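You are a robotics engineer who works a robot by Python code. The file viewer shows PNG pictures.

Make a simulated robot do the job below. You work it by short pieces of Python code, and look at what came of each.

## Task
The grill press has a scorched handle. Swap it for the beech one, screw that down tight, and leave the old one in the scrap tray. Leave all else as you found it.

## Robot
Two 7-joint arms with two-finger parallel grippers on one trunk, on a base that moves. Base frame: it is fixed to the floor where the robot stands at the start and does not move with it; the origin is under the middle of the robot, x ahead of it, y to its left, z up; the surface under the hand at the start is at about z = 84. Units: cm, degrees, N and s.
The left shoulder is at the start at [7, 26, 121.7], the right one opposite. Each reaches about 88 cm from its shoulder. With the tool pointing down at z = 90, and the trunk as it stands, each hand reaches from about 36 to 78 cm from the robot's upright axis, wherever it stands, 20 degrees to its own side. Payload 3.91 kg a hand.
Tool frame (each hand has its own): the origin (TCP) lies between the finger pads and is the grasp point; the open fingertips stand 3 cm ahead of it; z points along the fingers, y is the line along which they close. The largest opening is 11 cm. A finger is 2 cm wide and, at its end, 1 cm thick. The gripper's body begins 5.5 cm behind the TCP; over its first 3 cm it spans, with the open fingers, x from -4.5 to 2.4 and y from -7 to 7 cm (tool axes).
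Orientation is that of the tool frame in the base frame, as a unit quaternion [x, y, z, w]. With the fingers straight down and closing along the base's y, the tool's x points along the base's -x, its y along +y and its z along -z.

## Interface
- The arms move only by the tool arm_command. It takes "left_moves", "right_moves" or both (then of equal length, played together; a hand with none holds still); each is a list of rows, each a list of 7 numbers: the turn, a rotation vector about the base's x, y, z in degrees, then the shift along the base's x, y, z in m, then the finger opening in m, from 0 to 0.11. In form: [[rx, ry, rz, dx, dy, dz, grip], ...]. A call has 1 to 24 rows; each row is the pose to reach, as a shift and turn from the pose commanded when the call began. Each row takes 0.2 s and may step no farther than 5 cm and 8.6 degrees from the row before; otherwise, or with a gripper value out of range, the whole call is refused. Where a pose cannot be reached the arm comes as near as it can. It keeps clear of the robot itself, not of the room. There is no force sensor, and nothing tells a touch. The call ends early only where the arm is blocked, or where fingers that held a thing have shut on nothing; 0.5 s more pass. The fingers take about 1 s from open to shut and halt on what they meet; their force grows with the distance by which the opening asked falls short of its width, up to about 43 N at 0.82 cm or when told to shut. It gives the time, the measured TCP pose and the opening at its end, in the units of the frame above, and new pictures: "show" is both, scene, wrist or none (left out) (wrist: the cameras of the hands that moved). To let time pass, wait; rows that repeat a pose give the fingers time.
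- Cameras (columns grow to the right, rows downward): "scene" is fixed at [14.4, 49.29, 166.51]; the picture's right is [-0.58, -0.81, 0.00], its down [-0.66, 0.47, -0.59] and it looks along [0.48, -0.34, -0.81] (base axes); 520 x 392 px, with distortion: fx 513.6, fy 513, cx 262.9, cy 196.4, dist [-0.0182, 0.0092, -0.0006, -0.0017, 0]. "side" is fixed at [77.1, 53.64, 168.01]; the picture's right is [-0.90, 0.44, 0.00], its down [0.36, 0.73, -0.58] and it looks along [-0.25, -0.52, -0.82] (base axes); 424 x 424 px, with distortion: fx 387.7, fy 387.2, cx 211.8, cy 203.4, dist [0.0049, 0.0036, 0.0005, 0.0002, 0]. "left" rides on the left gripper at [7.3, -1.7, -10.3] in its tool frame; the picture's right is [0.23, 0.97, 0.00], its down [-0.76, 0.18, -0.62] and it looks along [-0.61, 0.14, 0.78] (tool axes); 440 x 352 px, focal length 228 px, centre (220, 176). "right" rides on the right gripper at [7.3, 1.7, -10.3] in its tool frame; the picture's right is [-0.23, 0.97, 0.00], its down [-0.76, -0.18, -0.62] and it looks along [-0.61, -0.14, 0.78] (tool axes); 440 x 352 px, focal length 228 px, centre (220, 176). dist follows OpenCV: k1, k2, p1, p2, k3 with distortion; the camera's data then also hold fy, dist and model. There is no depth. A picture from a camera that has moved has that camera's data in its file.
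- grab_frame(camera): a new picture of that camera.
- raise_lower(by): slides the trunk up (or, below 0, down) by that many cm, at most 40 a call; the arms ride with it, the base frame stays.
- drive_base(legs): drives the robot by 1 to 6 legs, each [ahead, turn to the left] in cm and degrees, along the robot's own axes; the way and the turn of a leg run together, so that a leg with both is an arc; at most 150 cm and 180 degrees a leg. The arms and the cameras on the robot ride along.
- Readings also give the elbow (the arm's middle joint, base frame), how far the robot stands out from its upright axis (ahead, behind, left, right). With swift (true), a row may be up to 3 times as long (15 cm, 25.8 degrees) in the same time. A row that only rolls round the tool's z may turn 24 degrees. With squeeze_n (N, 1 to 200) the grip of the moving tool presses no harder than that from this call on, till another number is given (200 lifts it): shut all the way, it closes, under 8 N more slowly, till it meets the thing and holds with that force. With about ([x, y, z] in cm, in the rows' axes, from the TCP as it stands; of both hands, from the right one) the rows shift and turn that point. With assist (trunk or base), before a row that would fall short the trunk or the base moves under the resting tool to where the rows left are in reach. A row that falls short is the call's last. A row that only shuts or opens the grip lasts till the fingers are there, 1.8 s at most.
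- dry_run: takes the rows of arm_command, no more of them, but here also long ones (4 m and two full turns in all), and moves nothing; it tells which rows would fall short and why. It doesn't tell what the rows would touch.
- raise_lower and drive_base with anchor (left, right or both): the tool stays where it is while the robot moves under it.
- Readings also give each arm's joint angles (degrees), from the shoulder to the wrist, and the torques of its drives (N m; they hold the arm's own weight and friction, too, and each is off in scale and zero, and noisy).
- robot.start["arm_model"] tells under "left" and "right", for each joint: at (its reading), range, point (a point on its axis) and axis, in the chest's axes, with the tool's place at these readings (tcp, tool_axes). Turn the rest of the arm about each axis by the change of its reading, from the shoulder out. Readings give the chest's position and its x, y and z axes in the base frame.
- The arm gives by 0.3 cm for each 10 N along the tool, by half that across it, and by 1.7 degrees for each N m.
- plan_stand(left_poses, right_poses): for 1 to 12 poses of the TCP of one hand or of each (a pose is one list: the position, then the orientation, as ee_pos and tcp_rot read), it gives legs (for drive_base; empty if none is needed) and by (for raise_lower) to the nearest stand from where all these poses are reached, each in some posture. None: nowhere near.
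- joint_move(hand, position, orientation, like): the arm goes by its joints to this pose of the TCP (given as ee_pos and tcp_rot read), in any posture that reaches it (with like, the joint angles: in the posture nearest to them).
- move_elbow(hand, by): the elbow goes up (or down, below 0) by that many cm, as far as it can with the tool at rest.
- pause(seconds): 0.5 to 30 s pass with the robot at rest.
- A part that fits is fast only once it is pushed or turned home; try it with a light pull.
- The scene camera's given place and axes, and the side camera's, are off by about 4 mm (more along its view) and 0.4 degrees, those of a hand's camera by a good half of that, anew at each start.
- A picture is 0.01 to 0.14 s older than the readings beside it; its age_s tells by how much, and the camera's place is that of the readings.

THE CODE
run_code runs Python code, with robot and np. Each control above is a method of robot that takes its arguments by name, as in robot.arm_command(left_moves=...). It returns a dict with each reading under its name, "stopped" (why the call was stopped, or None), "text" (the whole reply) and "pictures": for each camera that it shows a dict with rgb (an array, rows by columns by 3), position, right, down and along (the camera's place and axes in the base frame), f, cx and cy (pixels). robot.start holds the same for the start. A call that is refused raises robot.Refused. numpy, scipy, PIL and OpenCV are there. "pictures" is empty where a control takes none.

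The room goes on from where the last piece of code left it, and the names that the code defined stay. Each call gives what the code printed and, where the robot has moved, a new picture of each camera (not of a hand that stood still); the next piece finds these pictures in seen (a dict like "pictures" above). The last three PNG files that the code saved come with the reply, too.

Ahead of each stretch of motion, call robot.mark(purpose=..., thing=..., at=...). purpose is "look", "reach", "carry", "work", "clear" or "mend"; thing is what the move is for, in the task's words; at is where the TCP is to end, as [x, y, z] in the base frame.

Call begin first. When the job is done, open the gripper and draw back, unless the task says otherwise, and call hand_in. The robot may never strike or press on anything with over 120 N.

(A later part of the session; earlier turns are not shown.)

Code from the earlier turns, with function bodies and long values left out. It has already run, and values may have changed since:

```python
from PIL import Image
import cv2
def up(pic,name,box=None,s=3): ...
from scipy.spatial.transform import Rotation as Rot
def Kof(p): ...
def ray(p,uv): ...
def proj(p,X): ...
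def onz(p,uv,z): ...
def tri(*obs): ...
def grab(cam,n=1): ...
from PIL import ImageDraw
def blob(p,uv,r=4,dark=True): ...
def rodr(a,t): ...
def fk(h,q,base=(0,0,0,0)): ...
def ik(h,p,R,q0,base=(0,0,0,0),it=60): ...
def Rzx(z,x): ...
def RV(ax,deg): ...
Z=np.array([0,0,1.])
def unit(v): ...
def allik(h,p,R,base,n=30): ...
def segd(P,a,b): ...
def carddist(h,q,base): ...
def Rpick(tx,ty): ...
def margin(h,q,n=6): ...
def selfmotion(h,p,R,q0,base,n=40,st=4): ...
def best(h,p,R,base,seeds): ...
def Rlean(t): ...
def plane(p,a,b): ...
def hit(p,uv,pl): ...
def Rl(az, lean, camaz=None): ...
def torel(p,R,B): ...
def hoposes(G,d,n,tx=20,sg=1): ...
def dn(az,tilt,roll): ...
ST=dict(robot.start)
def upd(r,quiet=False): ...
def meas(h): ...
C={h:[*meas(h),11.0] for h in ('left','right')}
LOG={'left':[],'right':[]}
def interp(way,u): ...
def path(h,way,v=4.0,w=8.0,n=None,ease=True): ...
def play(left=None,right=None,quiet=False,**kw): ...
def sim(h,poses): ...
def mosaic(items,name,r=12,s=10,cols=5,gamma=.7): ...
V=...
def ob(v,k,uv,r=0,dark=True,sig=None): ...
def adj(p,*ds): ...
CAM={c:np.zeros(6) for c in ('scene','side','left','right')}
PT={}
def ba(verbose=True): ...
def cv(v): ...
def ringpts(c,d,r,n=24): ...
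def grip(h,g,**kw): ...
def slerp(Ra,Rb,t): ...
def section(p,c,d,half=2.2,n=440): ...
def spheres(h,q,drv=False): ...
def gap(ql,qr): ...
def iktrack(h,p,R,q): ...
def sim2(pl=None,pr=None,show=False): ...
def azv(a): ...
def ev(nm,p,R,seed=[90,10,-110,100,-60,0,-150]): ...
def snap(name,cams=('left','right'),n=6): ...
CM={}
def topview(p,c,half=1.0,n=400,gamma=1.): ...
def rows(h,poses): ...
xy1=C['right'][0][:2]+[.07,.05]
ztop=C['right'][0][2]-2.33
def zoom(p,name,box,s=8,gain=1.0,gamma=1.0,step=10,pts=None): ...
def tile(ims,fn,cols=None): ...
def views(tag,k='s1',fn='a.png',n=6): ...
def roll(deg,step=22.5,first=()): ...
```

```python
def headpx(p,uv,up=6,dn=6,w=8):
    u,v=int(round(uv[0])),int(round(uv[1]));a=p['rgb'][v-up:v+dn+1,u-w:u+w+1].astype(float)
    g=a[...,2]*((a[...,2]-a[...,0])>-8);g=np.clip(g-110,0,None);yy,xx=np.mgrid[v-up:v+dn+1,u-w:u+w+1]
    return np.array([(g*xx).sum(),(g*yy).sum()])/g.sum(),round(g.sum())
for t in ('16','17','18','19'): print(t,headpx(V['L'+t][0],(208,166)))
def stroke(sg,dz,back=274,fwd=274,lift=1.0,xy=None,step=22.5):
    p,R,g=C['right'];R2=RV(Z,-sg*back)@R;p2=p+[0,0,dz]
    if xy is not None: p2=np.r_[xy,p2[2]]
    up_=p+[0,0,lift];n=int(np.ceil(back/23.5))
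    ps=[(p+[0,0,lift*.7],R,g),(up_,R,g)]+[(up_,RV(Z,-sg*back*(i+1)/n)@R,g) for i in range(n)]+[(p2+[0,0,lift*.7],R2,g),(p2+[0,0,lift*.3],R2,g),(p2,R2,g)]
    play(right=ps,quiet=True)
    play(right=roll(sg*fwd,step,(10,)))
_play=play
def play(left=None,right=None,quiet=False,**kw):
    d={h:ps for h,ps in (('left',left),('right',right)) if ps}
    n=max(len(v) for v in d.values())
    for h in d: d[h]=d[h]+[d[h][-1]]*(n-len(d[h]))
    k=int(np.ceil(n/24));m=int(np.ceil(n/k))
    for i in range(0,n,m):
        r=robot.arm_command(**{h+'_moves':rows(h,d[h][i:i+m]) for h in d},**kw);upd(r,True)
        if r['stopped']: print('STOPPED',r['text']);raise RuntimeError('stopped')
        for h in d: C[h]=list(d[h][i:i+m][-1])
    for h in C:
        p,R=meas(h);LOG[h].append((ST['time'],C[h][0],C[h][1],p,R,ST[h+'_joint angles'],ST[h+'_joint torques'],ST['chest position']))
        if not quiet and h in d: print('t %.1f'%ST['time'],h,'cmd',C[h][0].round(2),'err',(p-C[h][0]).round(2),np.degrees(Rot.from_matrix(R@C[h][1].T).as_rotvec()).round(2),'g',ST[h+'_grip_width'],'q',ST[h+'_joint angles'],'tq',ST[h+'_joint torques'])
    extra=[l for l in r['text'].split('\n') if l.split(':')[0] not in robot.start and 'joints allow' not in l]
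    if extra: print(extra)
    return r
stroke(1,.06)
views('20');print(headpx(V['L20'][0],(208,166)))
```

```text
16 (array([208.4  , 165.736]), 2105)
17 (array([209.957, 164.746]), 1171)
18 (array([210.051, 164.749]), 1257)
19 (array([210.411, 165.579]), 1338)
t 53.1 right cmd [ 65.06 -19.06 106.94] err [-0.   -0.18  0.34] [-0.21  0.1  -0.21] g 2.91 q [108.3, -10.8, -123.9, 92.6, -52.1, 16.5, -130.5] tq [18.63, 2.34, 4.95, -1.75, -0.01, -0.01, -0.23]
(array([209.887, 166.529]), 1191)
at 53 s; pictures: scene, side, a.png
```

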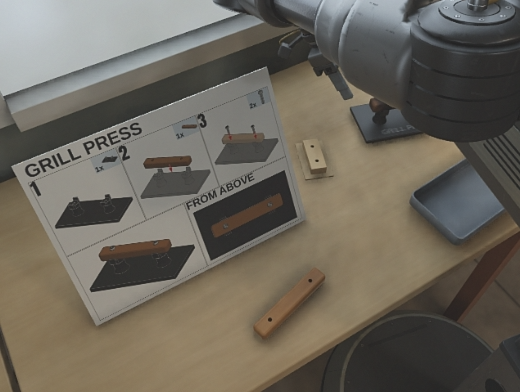

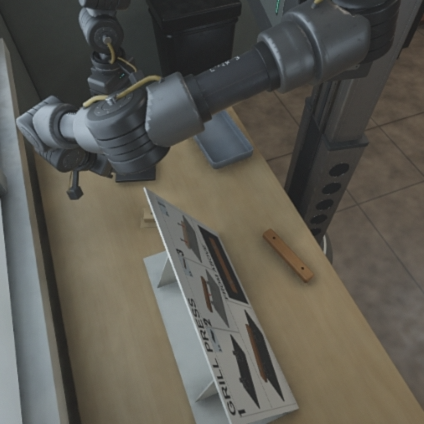

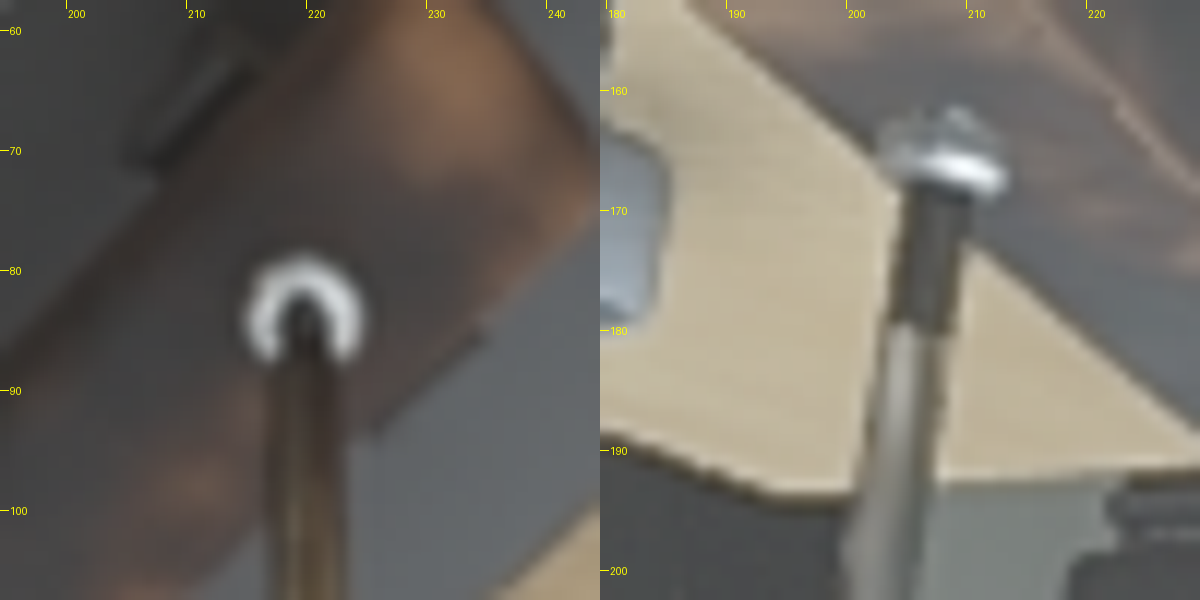

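```python
def liftup(lift=1.0):
    p,R,g=C['right'];play(right=[(p+[0,0,lift*.7],R,g),(p+[0,0,lift],R,g)])
def rewind(sg,pz,back=274,quiet=True):
    p,R,g=C['right'];R2=RV(Z,-sg*back)@R;n=int(np.ceil(back/23.5));pz=np.array(pz,float);dz=p[2]-pz[2]
    play(right=[(p,RV(Z,-sg*back*(i+1)/n)@R,g) for i in range(n)]+[(pz+[0,0,dz*.7],R2,g),(pz+[0,0,dz*.3],R2,g),(pz,R2,g)],quiet=quiet)
pseat=C['right'][0].copy()
liftup()
views('21');print(headpx(V['L21'][0],(208,167)))
```

```text
t 54.1 right cmd [ 65.06 -19.06 107.94] err [ 0.14 -0.06  0.02] [-0.16  0.2  -0.1 ] g 2.91 q [109.0, -10.7, -123.4, 92.7, -52.4, 17.3, -130.6] tq [21.72, 3.97, 6.7, -2.86, -0.18, -0.03, -0.16]
(array([208.683, 167.127]), 1630)
at 54 s; pictures: scene, right, side, a.png
```

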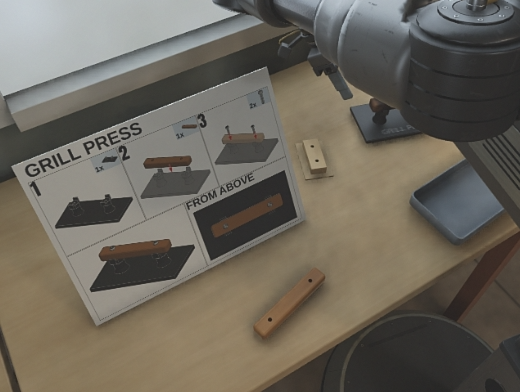

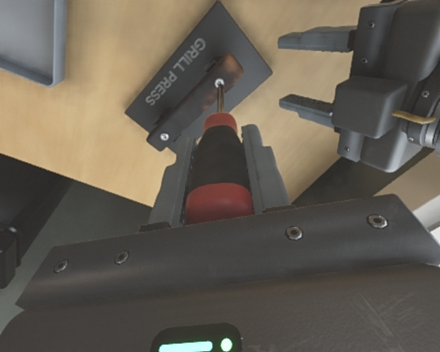

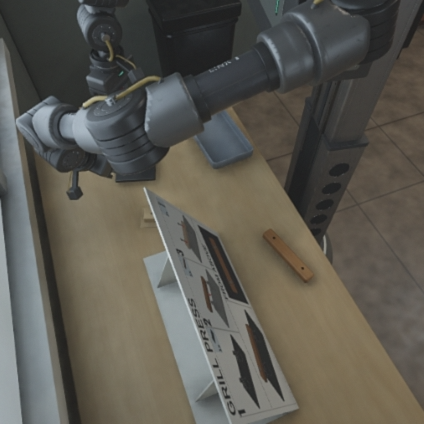

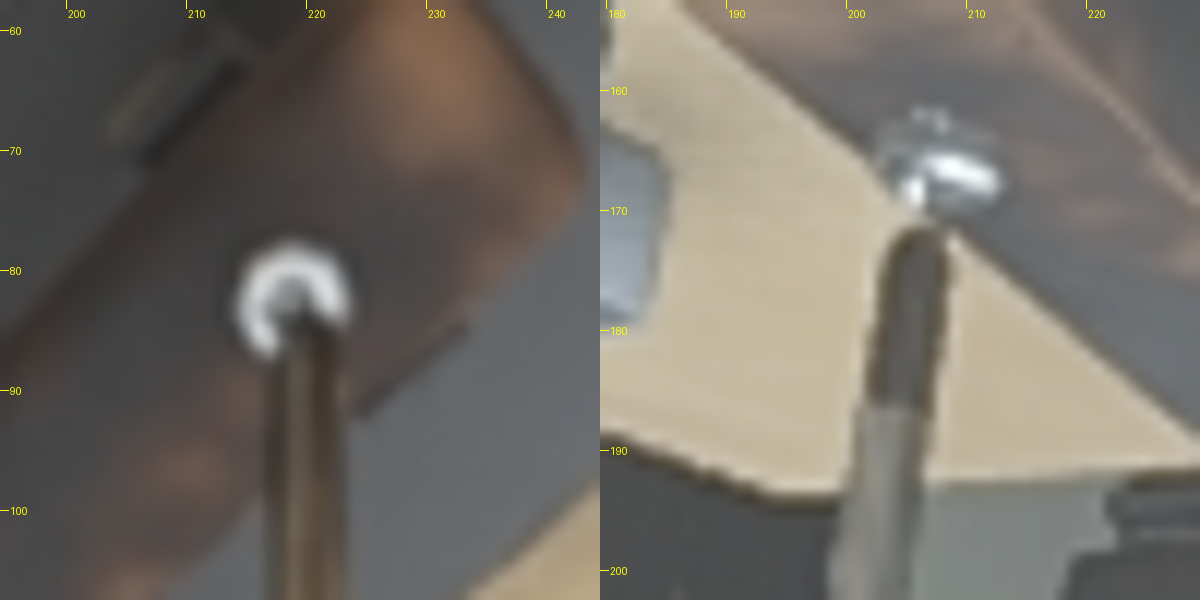

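```python
pseat=np.r_[xy1-.07*azv(25)[:2],pseat[2]+.1]
rewind(1,pseat);play(right=roll(274,22.5,(10,)))
views('22');print(headpx(V['L22'][0],(208,168)))
```

```text
t 60.5 right cmd [ 65.   -19.09 107.04] err [ 0.   -0.02  0.31] [-0.15 -0.05 -0.21] g 2.91 q [108.0, -10.5, -123.2, 92.7, -52.9, 16.1, -130.6] tq [17.75, 2.95, 5.88, -2.06, 0.33, -0.3, -0.24]
(array([209.383, 166.873]), 1306)
at 60 s; pictures: scene, right, side, a.png
```

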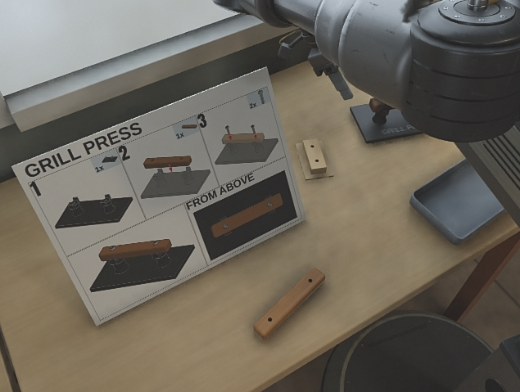

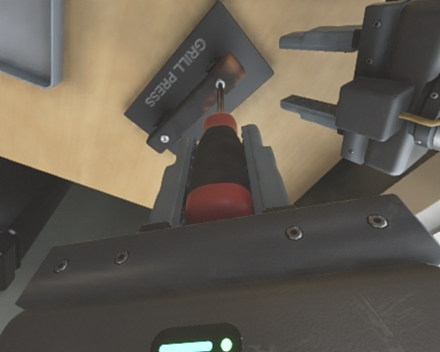

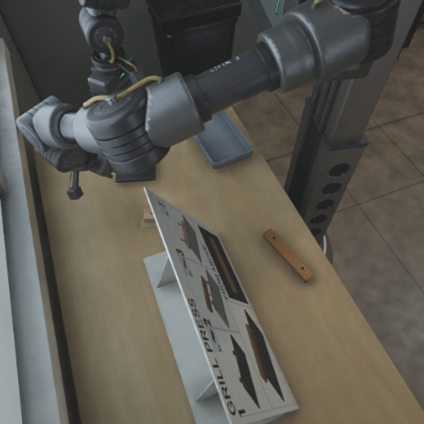

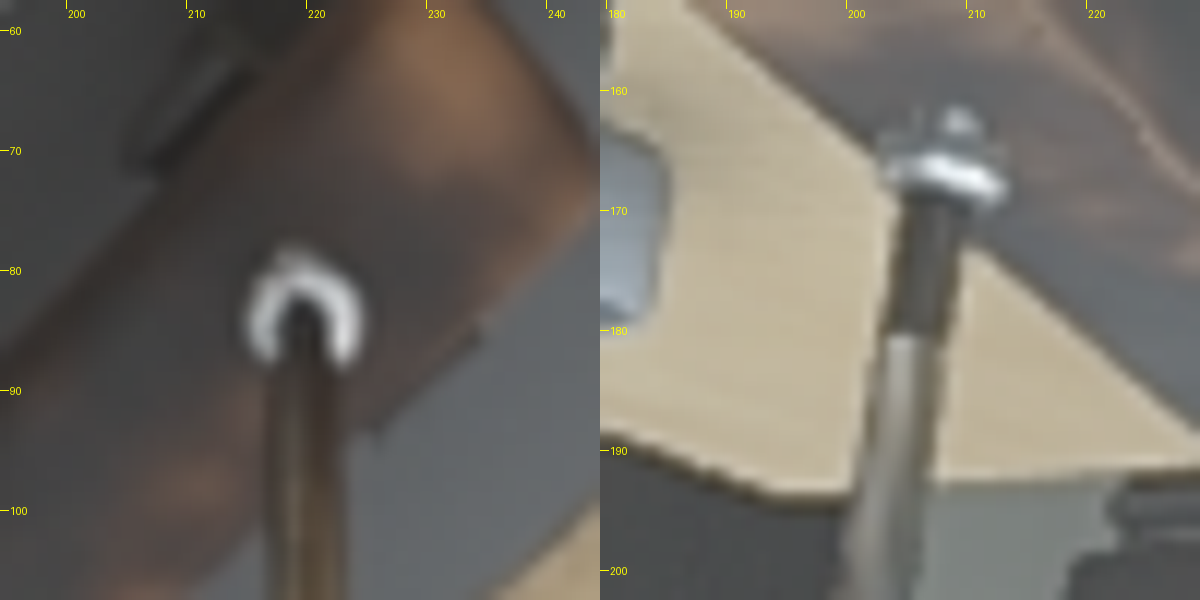

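```python
def shift(a,b,box):
    A=a['rgb'][box[1]:box[3],box[0]:box[2]].mean(2).astype(np.float32);Bm=b['rgb'].mean(2).astype(np.float32)
    W=np.array([[1,0,box[0]],[0,1,box[1]]],np.float32)
    cc,W=cv2.findTransformECC(A,Bm,W,cv2.MOTION_TRANSLATION,(3,100,1e-6),None,1);return (W[:,2]-box[:2]).round(2)
stroke(1,.05)
views('23');print(headpx(V['L23'][0],(208,168)))
for t in ('18','19','20','22','23'): print(t,'press',shift(V['L17'][0],V['L'+t][0],(183,128,222,158)),'shaft',shift(V['L19'][0],V['L'+t][0],(201,175,210,184)),'head',shift(V['L19'][0],V['L'+t][0],(205,163,215,170)))
```

```text
t 67.3 right cmd [ 65.   -19.09 107.09] err [ 0.08 -0.09  0.33] [-0.21  0.1   0.15] g 2.91 q [108.7, -10.9, -124.1, 92.8, -51.7, 16.8, -130.7] tq [18.62, 2.48, 5.31, -2.33, 0.15, -0.25, -0.18]
(array([209.565, 167.357]), 1609)
18 press [ 0.16 -0.04] shaft [-0.35  0.09] head [-0.32 -0.84]
19 press [0.43 0.08] shaft [0. 0.] head [0. 0.]
20 press [0.03 0.3 ] shaft [-0.61  1.14] head [-0.49  0.95]
Traceback (most recent call last):
  File "code51", line 8, in <module>
    for t in ('18','19','20','22','23'): print(t,'press',shift(V['L17'][0],V['L'+t][0],(183,128,222,158)),'shaft',shift(V['L19'][0],V['L'+t][0],(201,175,210,184)),'head',shift(V['L19'][0],V['L'+t][0],(205,163,215,170)))
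                                                                                                                                                                          ~~~~~^^^^^^^^^^^^^^^^^^^^^^^^^^^^^^^^^^^^^^^^^^^
  File "code51", line 5, in shift
    cc,W=cv2.findTransformECC(A,Bm,W,cv2.MOTION_TRANSLATION,(3,100,1e-6),None,1);return (W[:,2]-box[:2]).round(2)
         ~~~~~~~~~~~~~~~~~~~~^^^^^^^^^^^^^^^^^^^^^^^^^^^^^^^^^^^^^^^^^^^^^^^^^^^
cv2.error: OpenCV(4.12.0) /io/opencv/modules/video/src/ecc.cpp:589: error: (-7:Iterations do not converge) The algorithm stopped before its convergence. The correlation is going to be minimized. Images may be uncorrelated or non-overlapped in function 'findTransformECC'
at 67 s; pictures: scene, side, a.png
```

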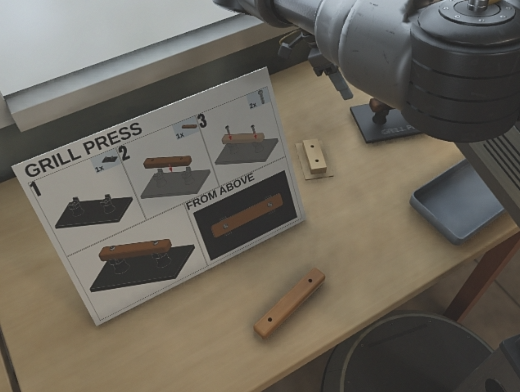

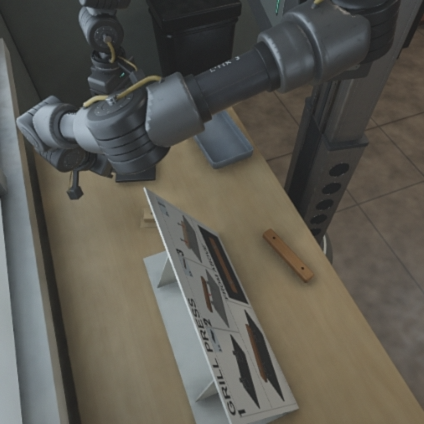

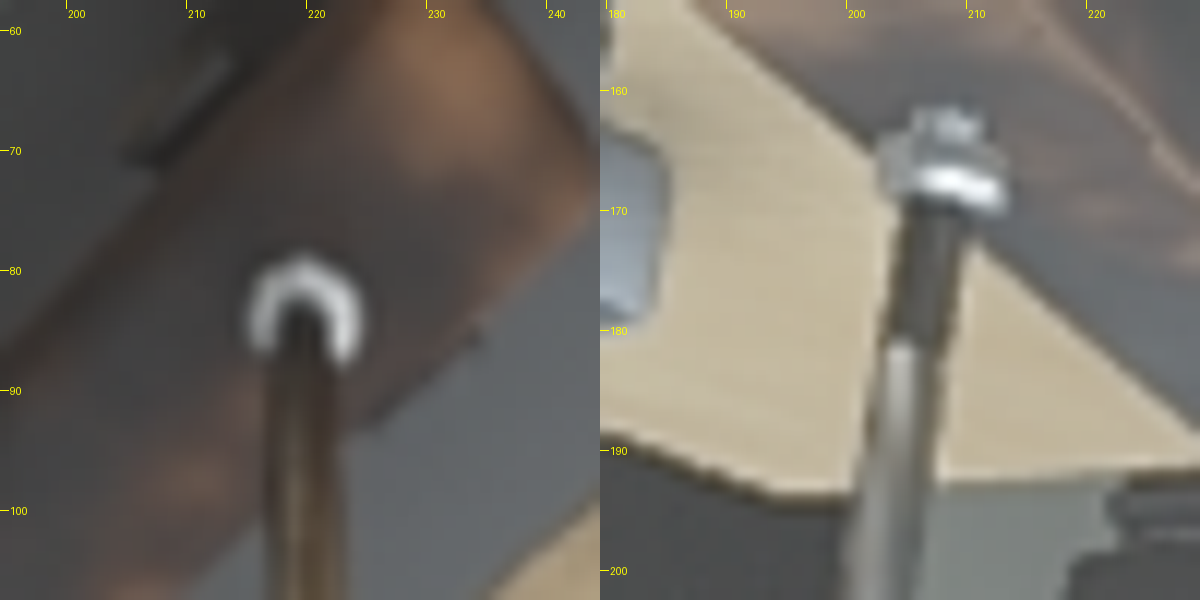

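```python
def shift(a,b,box,rng_=(2,3),v0=0):
    s=10;pad=12
    f=lambda p:cv2.resize(p['rgb'][box[1]-pad:box[3]+pad,box[0]-pad:box[2]+pad].mean(2).astype(np.float32),None,fx=s,fy=s,interpolation=cv2.INTER_CUBIC)
    A=f(a)[pad*s:-pad*s,pad*s:-pad*s];Bm=f(b);m=cv2.matchTemplate(Bm,A,cv2.TM_CCOEFF_NORMED)
    y0=int((pad+v0-rng_[1])*s);x0=(pad-rng_[0])*s;w=m[y0:y0+2*rng_[1]*s+1,x0:x0+2*rng_[0]*s+1];j,i=np.unravel_index(w.argmax(),w.shape)
    return np.array([(i+x0)/s-pad,(j+y0)/s-pad])
def rise1(p,v0):
    ref=V['L19'][0];a=shift(ref,p,(183,128,222,158));b=shift(ref,p,(201,175,210,184),v0=v0);c=shift(ref,p,(206,164,215,170),v0=v0);return (b-a)[1].round(2),(c-a)[1].round(2),a,c
for t,v0 in (('20',1),('22',2),('23',2)): print(t,rise1(V['L'+t][0],v0))
last=np.mean(rise1(V['L23'][0],2)[:2]);nst=4;hist=[]
for i in range(3):
    stroke(1,.07);nst+=1
    p=grab('left',8);hist.append(p);m=rise1(p,round(last));print(nst,m);cur=np.mean(m[:2]);dv=cur-last;last=cur
    if dv<.3: break
tile([zoom(p,None,(190,152,225,192),12,gamma=.6) for p in [V['L23'][0]]+hist],'a.png')
```

```text
20 (np.float64(0.8), np.float64(0.8), array([-0.3,  0.2]), array([-0.5,  1. ]))
22 (np.float64(1.6), np.float64(1.4), array([-0.4,  0.1]), array([-0.8,  1.5]))
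23 (np.float64(2.2), np.float64(2.2), array([-0.3,  0.1]), array([-0.7,  2.3]))
t 74.1 right cmd [ 65.   -19.09 107.16] err [ 0.1  -0.04  0.37] [-0.2  -0.16 -0.21] g 2.91 q [107.8, -10.2, -122.1, 92.8, -54.3, 15.7, -131.0] tq [16.74, 3.09, 4.68, -2.27, 0.1, -0.29, -0.23]
5 (np.float64(3.2), np.float64(2.9), array([-0.3,  0.2]), array([-0.8,  3.1]))
t 80.6 right cmd [ 65.   -19.09 107.23] err [ 0.05 -0.04  0.3 ] [-0.2  -0.41 -0.21] g 2.91 q [109.1, -10.9, -124.1, 93.5, -51.6, 16.2, -129.6] tq [18.1, 2.4, 5.04, -2.13, 0.07, 0.05, -0.17]
6 (np.float64(3.7), np.float64(3.7), array([-0.1,  0.1]), array([-0.7,  3.8]))
t 87.5 right cmd [ 65.   -19.09 107.3 ] err [ 0.13 -0.03  0.37] [-0.26 -0.   -0.05] g 2.91 q [108.6, -10.7, -123.5, 92.9, -52.4, 16.5, -130.5] tq [18.5, 2.08, 5.76, -2.21, 0.14, 0.03, -0.22]
7 (np.float64(4.1), np.float64(4.1), array([-0.2,  0.3]), array([-1.1,  4.4]))
at 87 s; pictures: scene, side, a.png
```

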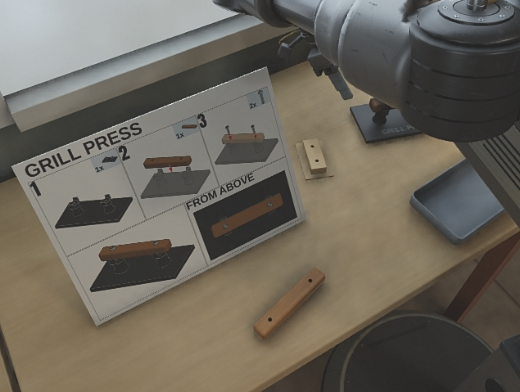

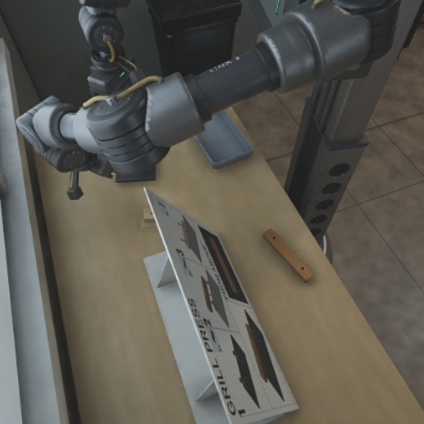

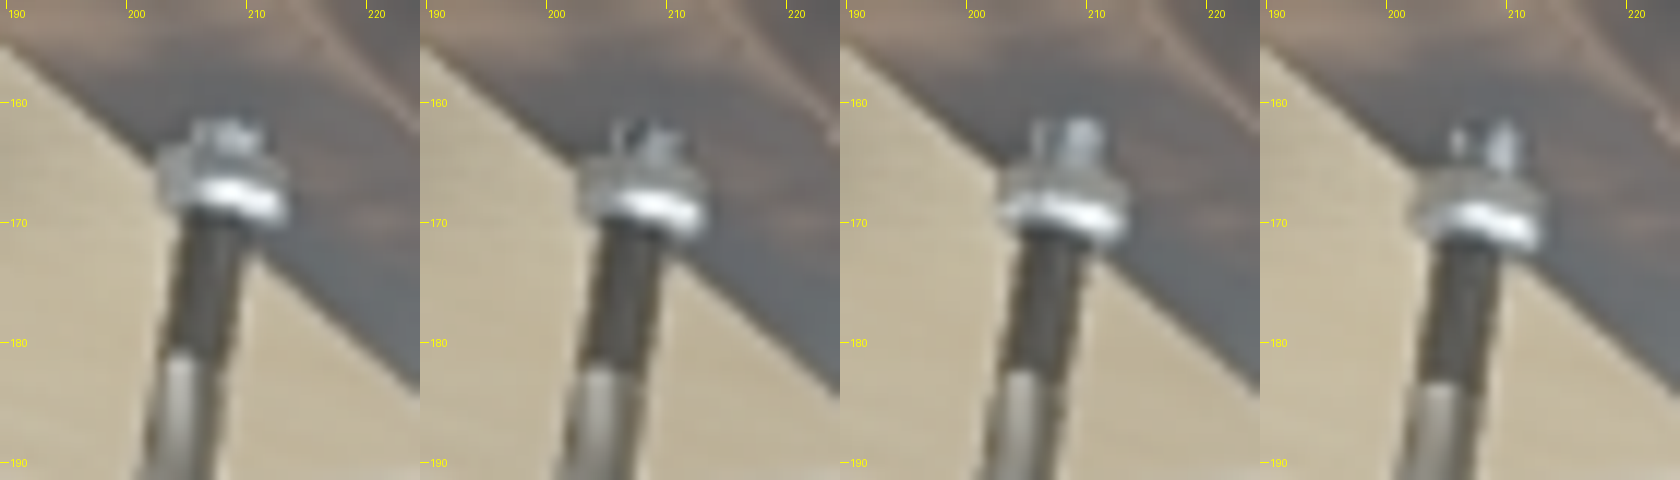

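```python
hist=[hist[-1]]
for i in range(3):
    stroke(1,.06);nst+=1
    p=grab('left',8);hist.append(p);m=rise1(p,round(last));print(nst,m);cur=np.mean(m[:2]);dv=cur-last;last=cur
    if dv<.3: break
tile([zoom(p,None,(190,152,225,192),12,gamma=.6) for p in hist],'a.png')
```

```text
t 94.2 right cmd [ 65.   -19.09 107.36] err [ 0.16 -0.    0.32] [-0.21  0.1  -0.1 ] g 2.91 q [109.6, -11.3, -124.8, 93.0, -50.7, 17.5, -129.7] tq [19.45, 2.56, 6.13, -2.26, 0.46, -0.13, -0.2]
8 (np.float64(4.4), np.float64(4.0), array([-0.4,  0.3]), array([-1.7,  4.3]))
at 94 s; pictures: scene, side, a.png
```

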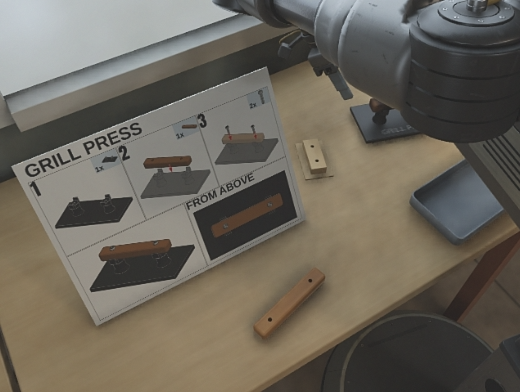

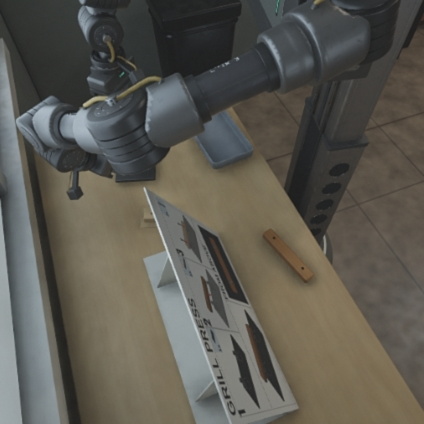

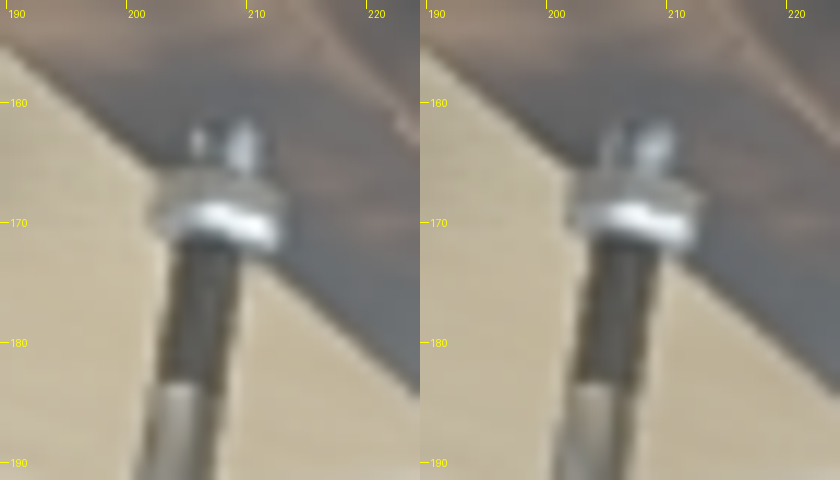

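```python
SEAT1=C['right'][0].copy();REND=C['right'][1].copy()
robot.mark(purpose='clear',thing='screw',at=(SEAT1+[0,0,2]).tolist())
play(right=path('right',[(SEAT1+[0,0,2],None,0)],v=.7))
views('24')
```

```text
t 95.3 right cmd [ 65.   -19.09 109.36] err [0.03 0.12 0.07] [-0.    0.26 -0.05] g 2.91 q [111.7, -10.4, -123.4, 94.3, -51.2, 18.8, -129.3] tq [21.96, 4.56, 6.71, -3.05, -0.19, -0.07, -0.28]
at 95 s; pictures: scene, right, side, a.png
```

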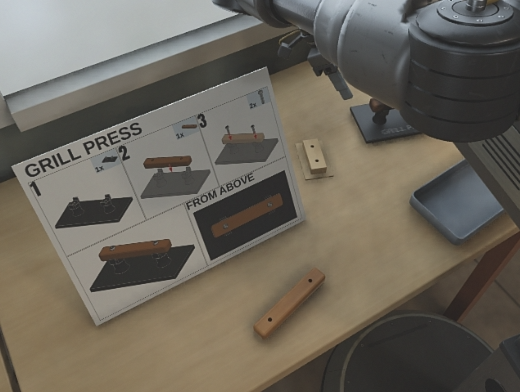

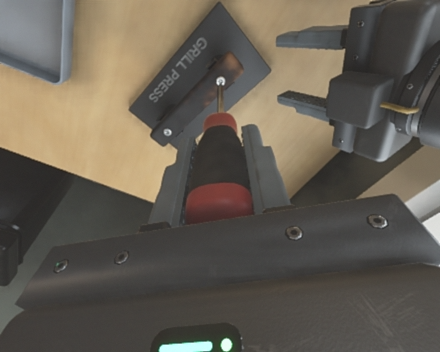

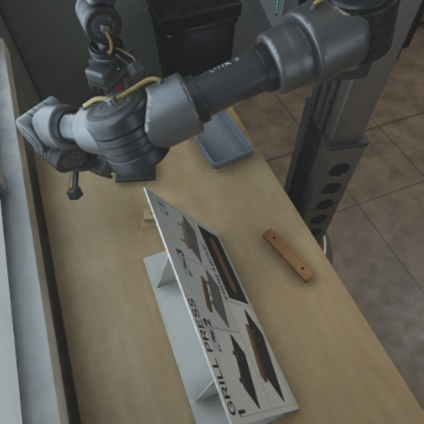

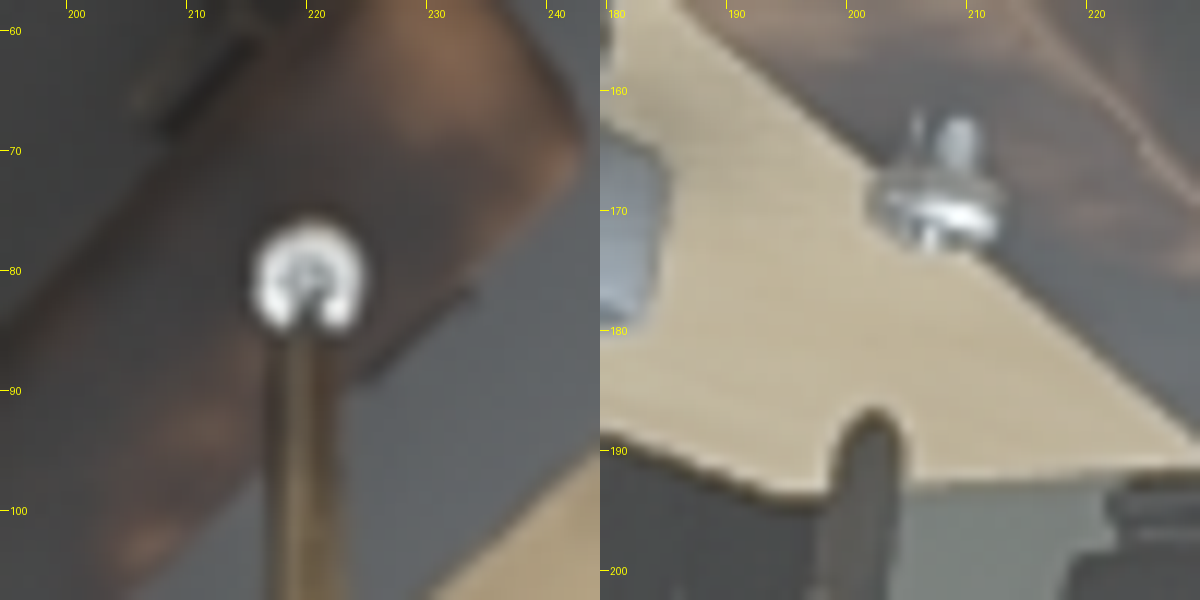

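```python
def spin_to(p1,deg,n,arc=0):
    p0,R0,g=C['right'];sp=np.ones(n);sp[0]=sp[-1]=.5;s=np.cumsum(sp)/sp.sum()
    return [(p0+(np.array(p1)-p0)*t+[0,0,arc*np.sin(np.pi*t)],RV(Z,deg*t)@R0,g) for t in s]
hov2=np.array([61.29,-28.37,ztop+1.8])
ps=spin_to(hov2,-293,16,.6);print(robot.dry_run(right_moves=rows('right',ps))['text'])
robot.mark(purpose='carry',thing='screwdriver',at=hov2.tolist())
play(right=ps,swift=True)
views('25','s2')
```

```text
every row is in reach
t 99.1 right cmd [ 61.29 -28.37 109.28] err [0.16 0.02 0.12] [ 0.    0.   -0.05] g 2.91 q [102.2, 8.4, -109.5, 107.3, -69.7, 6.4, 156.9] tq [22.73, 0.94, 7.93, -1.55, -0.12, -0.02, -0.21]
at 99 s; pictures: scene, right, side, a.png
```

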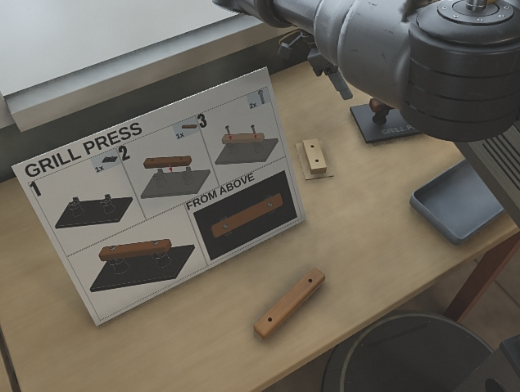

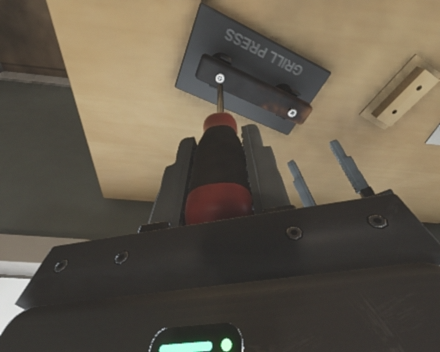

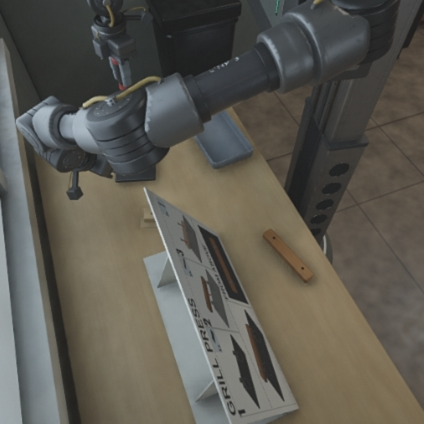

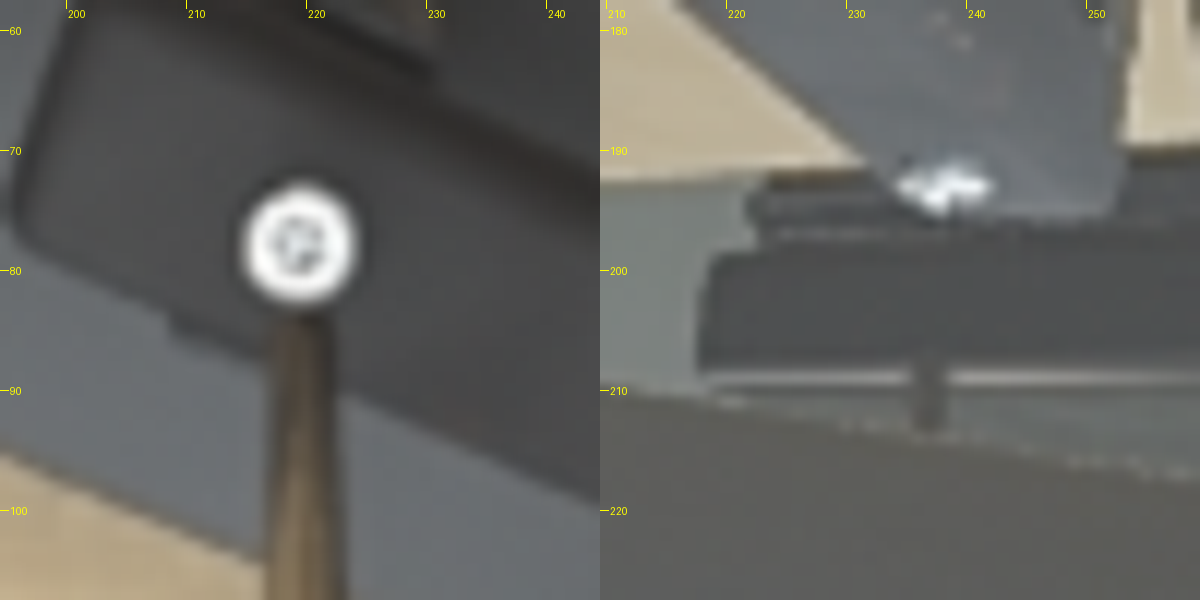

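```python
def toolcam(h):
    v=[k for k in CM if k[0]==h[0].upper()][0];p=adj(V[v][0],CAM[h]);pm,Rm=CM[v][2:];q=dict(p)
    q['position']=Rm.T@(p['position']-pm)
    for k in ('right','down','along'): q[k]=Rm.T@p[k]
    return q
TCR=toolcam('right')
def offs(uv,dz,seat=(219.8,84.0)):
    a=onz(TCR,seat,15.6);b=onz(TCR,uv,15.6+dz);return C['right'][1]@((b-a)*[1,1,0])
uv=blob(V['R25'][0],(219.4,78),7,False);print(uv,offs(uv,2.12))
print('check s1',offs((220.15,77.5),2.6,(220.3,84.3)),offs(blob(V['R24'][0],(220,80.5),7,False)*[1,0]+[0,80.7],1.7))
l=cv('L25');print(proj(l,[PT['s2'],PT['s2']+[0,0,2.2]]),blob(V['L25'][0],(238,193),6,False))
```

```text
[219.473  77.947] [-0.059 -0.032  0.   ]
check s1 [-0.012 -0.003  0.   ] [0.129 0.064 0.   ]
[[237.926 194.181]
 [236.21  210.163]] [238.504 193.19 ]
at 99 s; pictures: none, as the robot has not moved
```

```python
xy2=hov2[:2]+[-.05,-.03]
robot.mark(purpose='work',thing='screw',at=[*xy2,ztop-.6])
play(right=path('right',[([*xy2,ztop+.3],None,0,.9),([*xy2,ztop-.6],None,0,.4)]))
views('26','s2','b.png')
dzz=(meas('right')[0]-C['right'][0])[2];assert dzz<.6
play(right=roll(293,20,(6,14,22,32,44)))
views('27','s2')
```

```text
t 100.4 right cmd [ 61.24 -28.4  106.88] err [0.04 0.04 0.39] [-0.3  -0.39  0.06] g 2.91 q [99.8, 8.0, -110.6, 106.8, -69.1, 3.5, 156.5] tq [18.68, 1.01, 5.96, -0.6, 0.21, 0.2, -0.24]
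t 104.5 right cmd [ 61.24 -28.4  106.88] err [0.06 0.02 0.36] [-0.51 -0.26  0.3 ] g 2.91 q [110.3, 2.4, -127.0, 108.4, -50.4, 8.6, -132.2] tq [16.63, 1.51, 4.28, -1.73, 0.26, -0.13, -0.16]
at 104 s; pictures: scene, right, side, b.png, a.png
```

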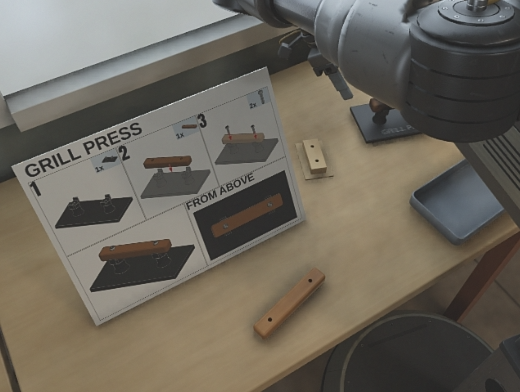

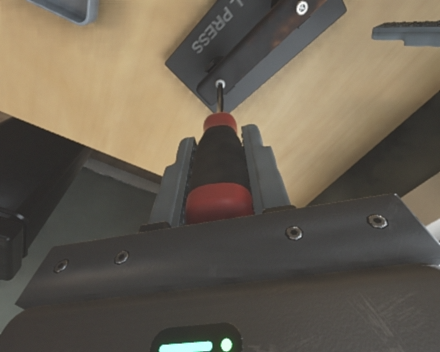

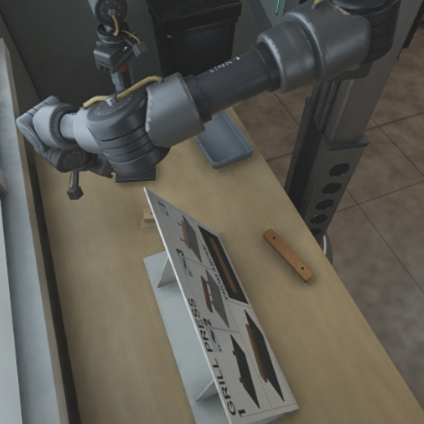

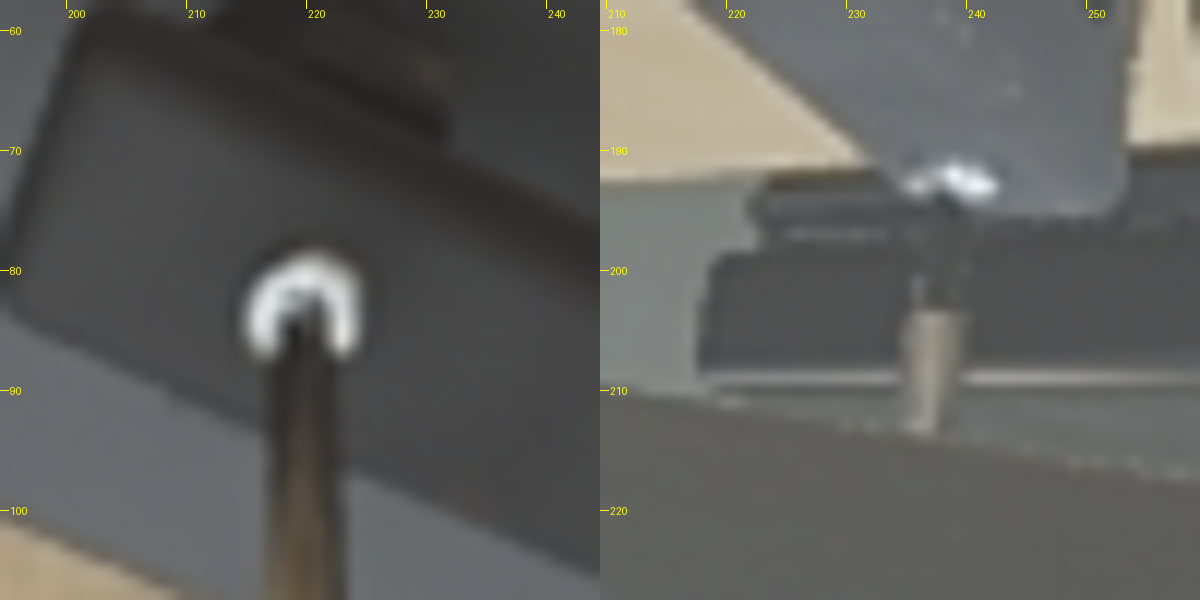

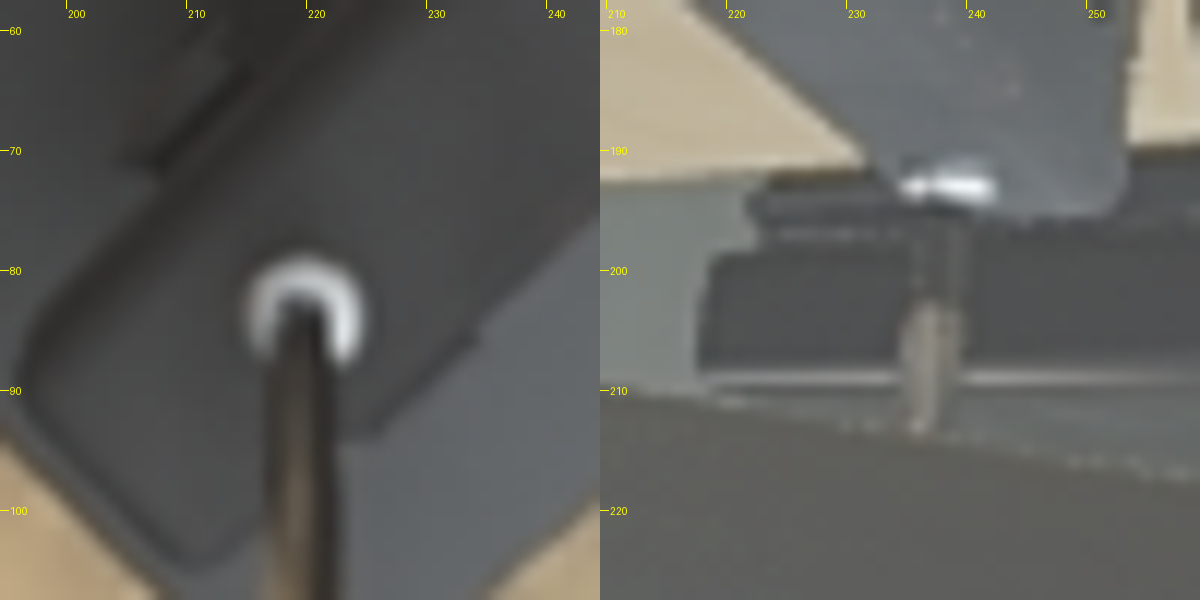

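```python
def rise2(p,v0):
    ref=V['L27'][0];a=shift(ref,p,(244,160,258,191));a2=shift(ref,p,(183,128,222,158));c=shift(ref,p,(234,191,244,196),(2,2),v0=v0);return (c-a)[1].round(2),a,a2,c
last=0;nst=1;hist=[V['L27'][0]]
for i in range(6):
    stroke(1,.067,fwd=274 if i<5 else 298);nst+=1
    p=grab('left',8);hist.append(p);m=rise2(p,round(last+.5));print(nst,m);dv=m[0]-last;last=m[0]
    if dv<.12 or abs(m[2]).max()>1.5 or (meas('right')[0]-C['right'][0])[2]>.6: break
tile([zoom(p,None,(228,183,250,215),10,gamma=.6) for p in hist],'a.png')
```

```text
t 111.2 right cmd [ 61.24 -28.4  106.95] err [0.05 0.05 0.44] [-0.41 -0.06 -0.36] g 2.91 q [111.5, 1.6, -129.0, 108.4, -48.1, 9.5, -131.1] tq [17.93, 1.6, 4.31, -1.46, -0.05, -0.32, -0.18]
2 (np.float64(0.5), array([0.1, 0.1]), array([0.1, 0.1]), array([0.3, 0.6]))
t 117.8 right cmd [ 61.24 -28.4  107.02] err [ 0.04 -0.05  0.23] [-0.15 -0.05 -0.46] g 2.91 q [111.2, 2.0, -128.3, 108.4, -48.7, 9.4, -131.3] tq [18.45, 1.15, 5.01, -2.15, 0.01, -0.3, -0.25]
3 (np.float64(1.1), array([0. , 0.1]), array([0. , 0.1]), array([0.1, 1.2]))
t 124.5 right cmd [ 61.24 -28.4  107.08] err [0.14 0.03 0.31] [-0.05 -0.1  -0.31] g 2.91 q [111.1, 2.5, -127.5, 108.6, -49.5, 9.3, -131.5] tq [17.42, 1.44, 5.34, -1.7, 0.19, 0.04, -0.21]
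4 (np.float64(1.6), array([-0.1,  0.1]), array([-0.3,  0.2]), array([-0.3,  1.7]))
t 131.4 right cmd [ 61.24 -28.4  107.15] err [ 0.   -0.09  0.3 ] [-0.15 -0.05 -0.36] g 2.91 q [111.9, 1.7, -129.2, 108.6, -47.6, 9.6, -131.0] tq [18.7, 0.94, 5.46, -2.1, 0.12, -0.2, -0.24]
5 (np.float64(2.0), array([0.1, 0.1]), array([ 0.1, -0.1]), array([0.1, 2.1]))
t 138.2 right cmd [ 61.24 -28.4  107.22] err [ 0.09 -0.06  0.32] [-0.11  0.31 -0.36] g 2.91 q [111.8, 2.0, -128.3, 108.2, -48.6, 10.4, -131.5] tq [17.03, 1.56, 5.0, -1.71, 0.1, -0.4, -0.22]
6 (np.float64(2.7), array([-0.1,  0.1]), array([-0.1,  0. ]), array([-0.3,  2.8]))
t 145.2 right cmd [ 61.24 -28.4  107.29] err [-0.15  0.07  0.33] [-0.28 -0.17 -0.02] g 2.91 q [112.6, 1.4, -129.6, 108.9, -47.0, 9.8, -154.9] tq [18.36, 1.77, 4.67, -1.76, -0.02, -0.4, -0.19]
7 (np.float64(3.0), array([0. , 0.1]), array([0. , 0.1]), array([-0.5,  3.1]))
at 145 s; pictures: scene, right, side, a.png
```

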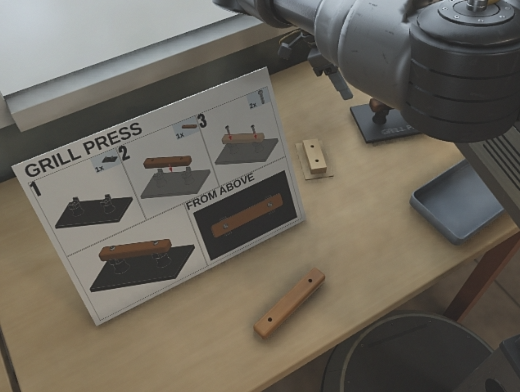

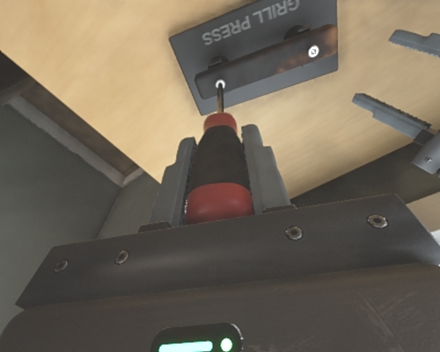

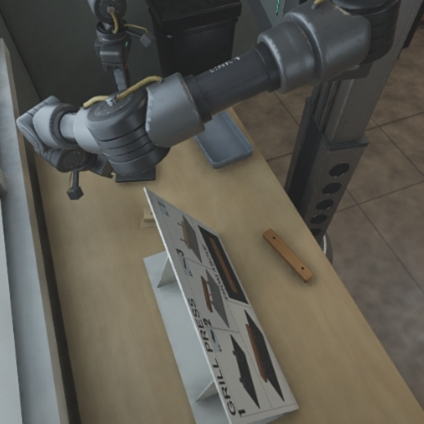

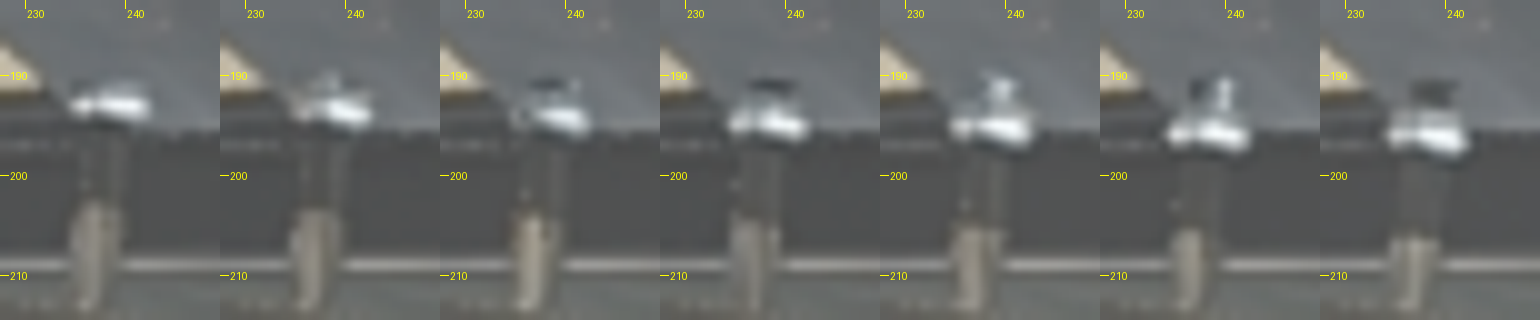

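```python
SEAT2=C['right'][0].copy()
OFFL=np.mean([l[3]-l[1] for l in LOG['left'] if l[0]>16 and l[0]<40],0);print(OFFL,np.mean([l[3]-l[1] for l in LOG['left'] if l[0]>40],0),np.std([l[3]-l[1] for l in LOG['left'] if l[0]>40],0))
RG=Rl(30,10);HT=np.array([.25,0,2.55])   # head centre in the tool frame
def tcp_for(head,R): return np.array(head)-R@HT-OFFL
H1=np.r_[PT['s1'][:2],92.0]
park=np.array([54,-47,112.])
pr=path('right',[(SEAT2+[0,0,2],None,0,.8),(park,None,0,3)])
pl=[tuple(C['left'])]*4+path('left',[(tcp_for(H1,RG)+[0,0,2.8],RG,2.6)],v=1.8,w=5)
sim2(pl,pr)
print(np.array([p+R@[1,0,3] for p,R,g in pl]).round(1)[3:])
robot.mark(purpose='reach',thing='screw',at=tcp_for(H1,RG).tolist())
play(left=pl,right=pr)
snap('28',('left',));l=cv('L28')
zoom(V['L28'][0],'a.png',(170,50,300,190),8,gamma=.7,pts=proj(l,[H1,np.r_[PT['s2'][:2],92.0]]))
```

```text
[0.19  0.029 0.006] [0.257 0.077 0.08 ] [0.039 0.062 0.049]
11 rows; err 0.20 marginL 28 marginR 0 card 12.8 gap 14.3 [  89.    6. -117.   92.  -56.    5.   42.] [ 127.   26. -147.  126.  -41.    7. -172.]
every row is in reach
[[ 71.3 -14.7  91.4]
 [ 70.7 -15.1  91.7]
 [ 69.5 -15.9  92.2]
 [ 68.3 -16.8  92.7]
 [ 67.1 -17.6  93.3]
 [ 66.  -18.4  93.9]
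 [ 65.4 -18.8  94.2]]
t 148.7 left cmd [ 64.99 -19.04  97.35] err [ 0.25  0.12 -0.06] [ 0.21 -0.08  0.01] g 2.5 q [82.5, 8.2, -106.0, 89.0, -67.0, 0.9, 36.6] tq [22.1, 0.23, 7.52, 1.66, -0.01, 0.17, 0.11]
t 148.7 right cmd [ 54. -47. 112.] err [ 0.19 -0.08 -0.18] [-0.11  0.03 -0.35] g 2.91 q [126.5, 26.1, -146.5, 124.9, -42.1, 7.8, -172.4] tq [19.01, -2.1, 5.7, -2.02, -0.1, -0.14, -0.25]
at 149 s; pictures: scene, right, left, side, a.png
```

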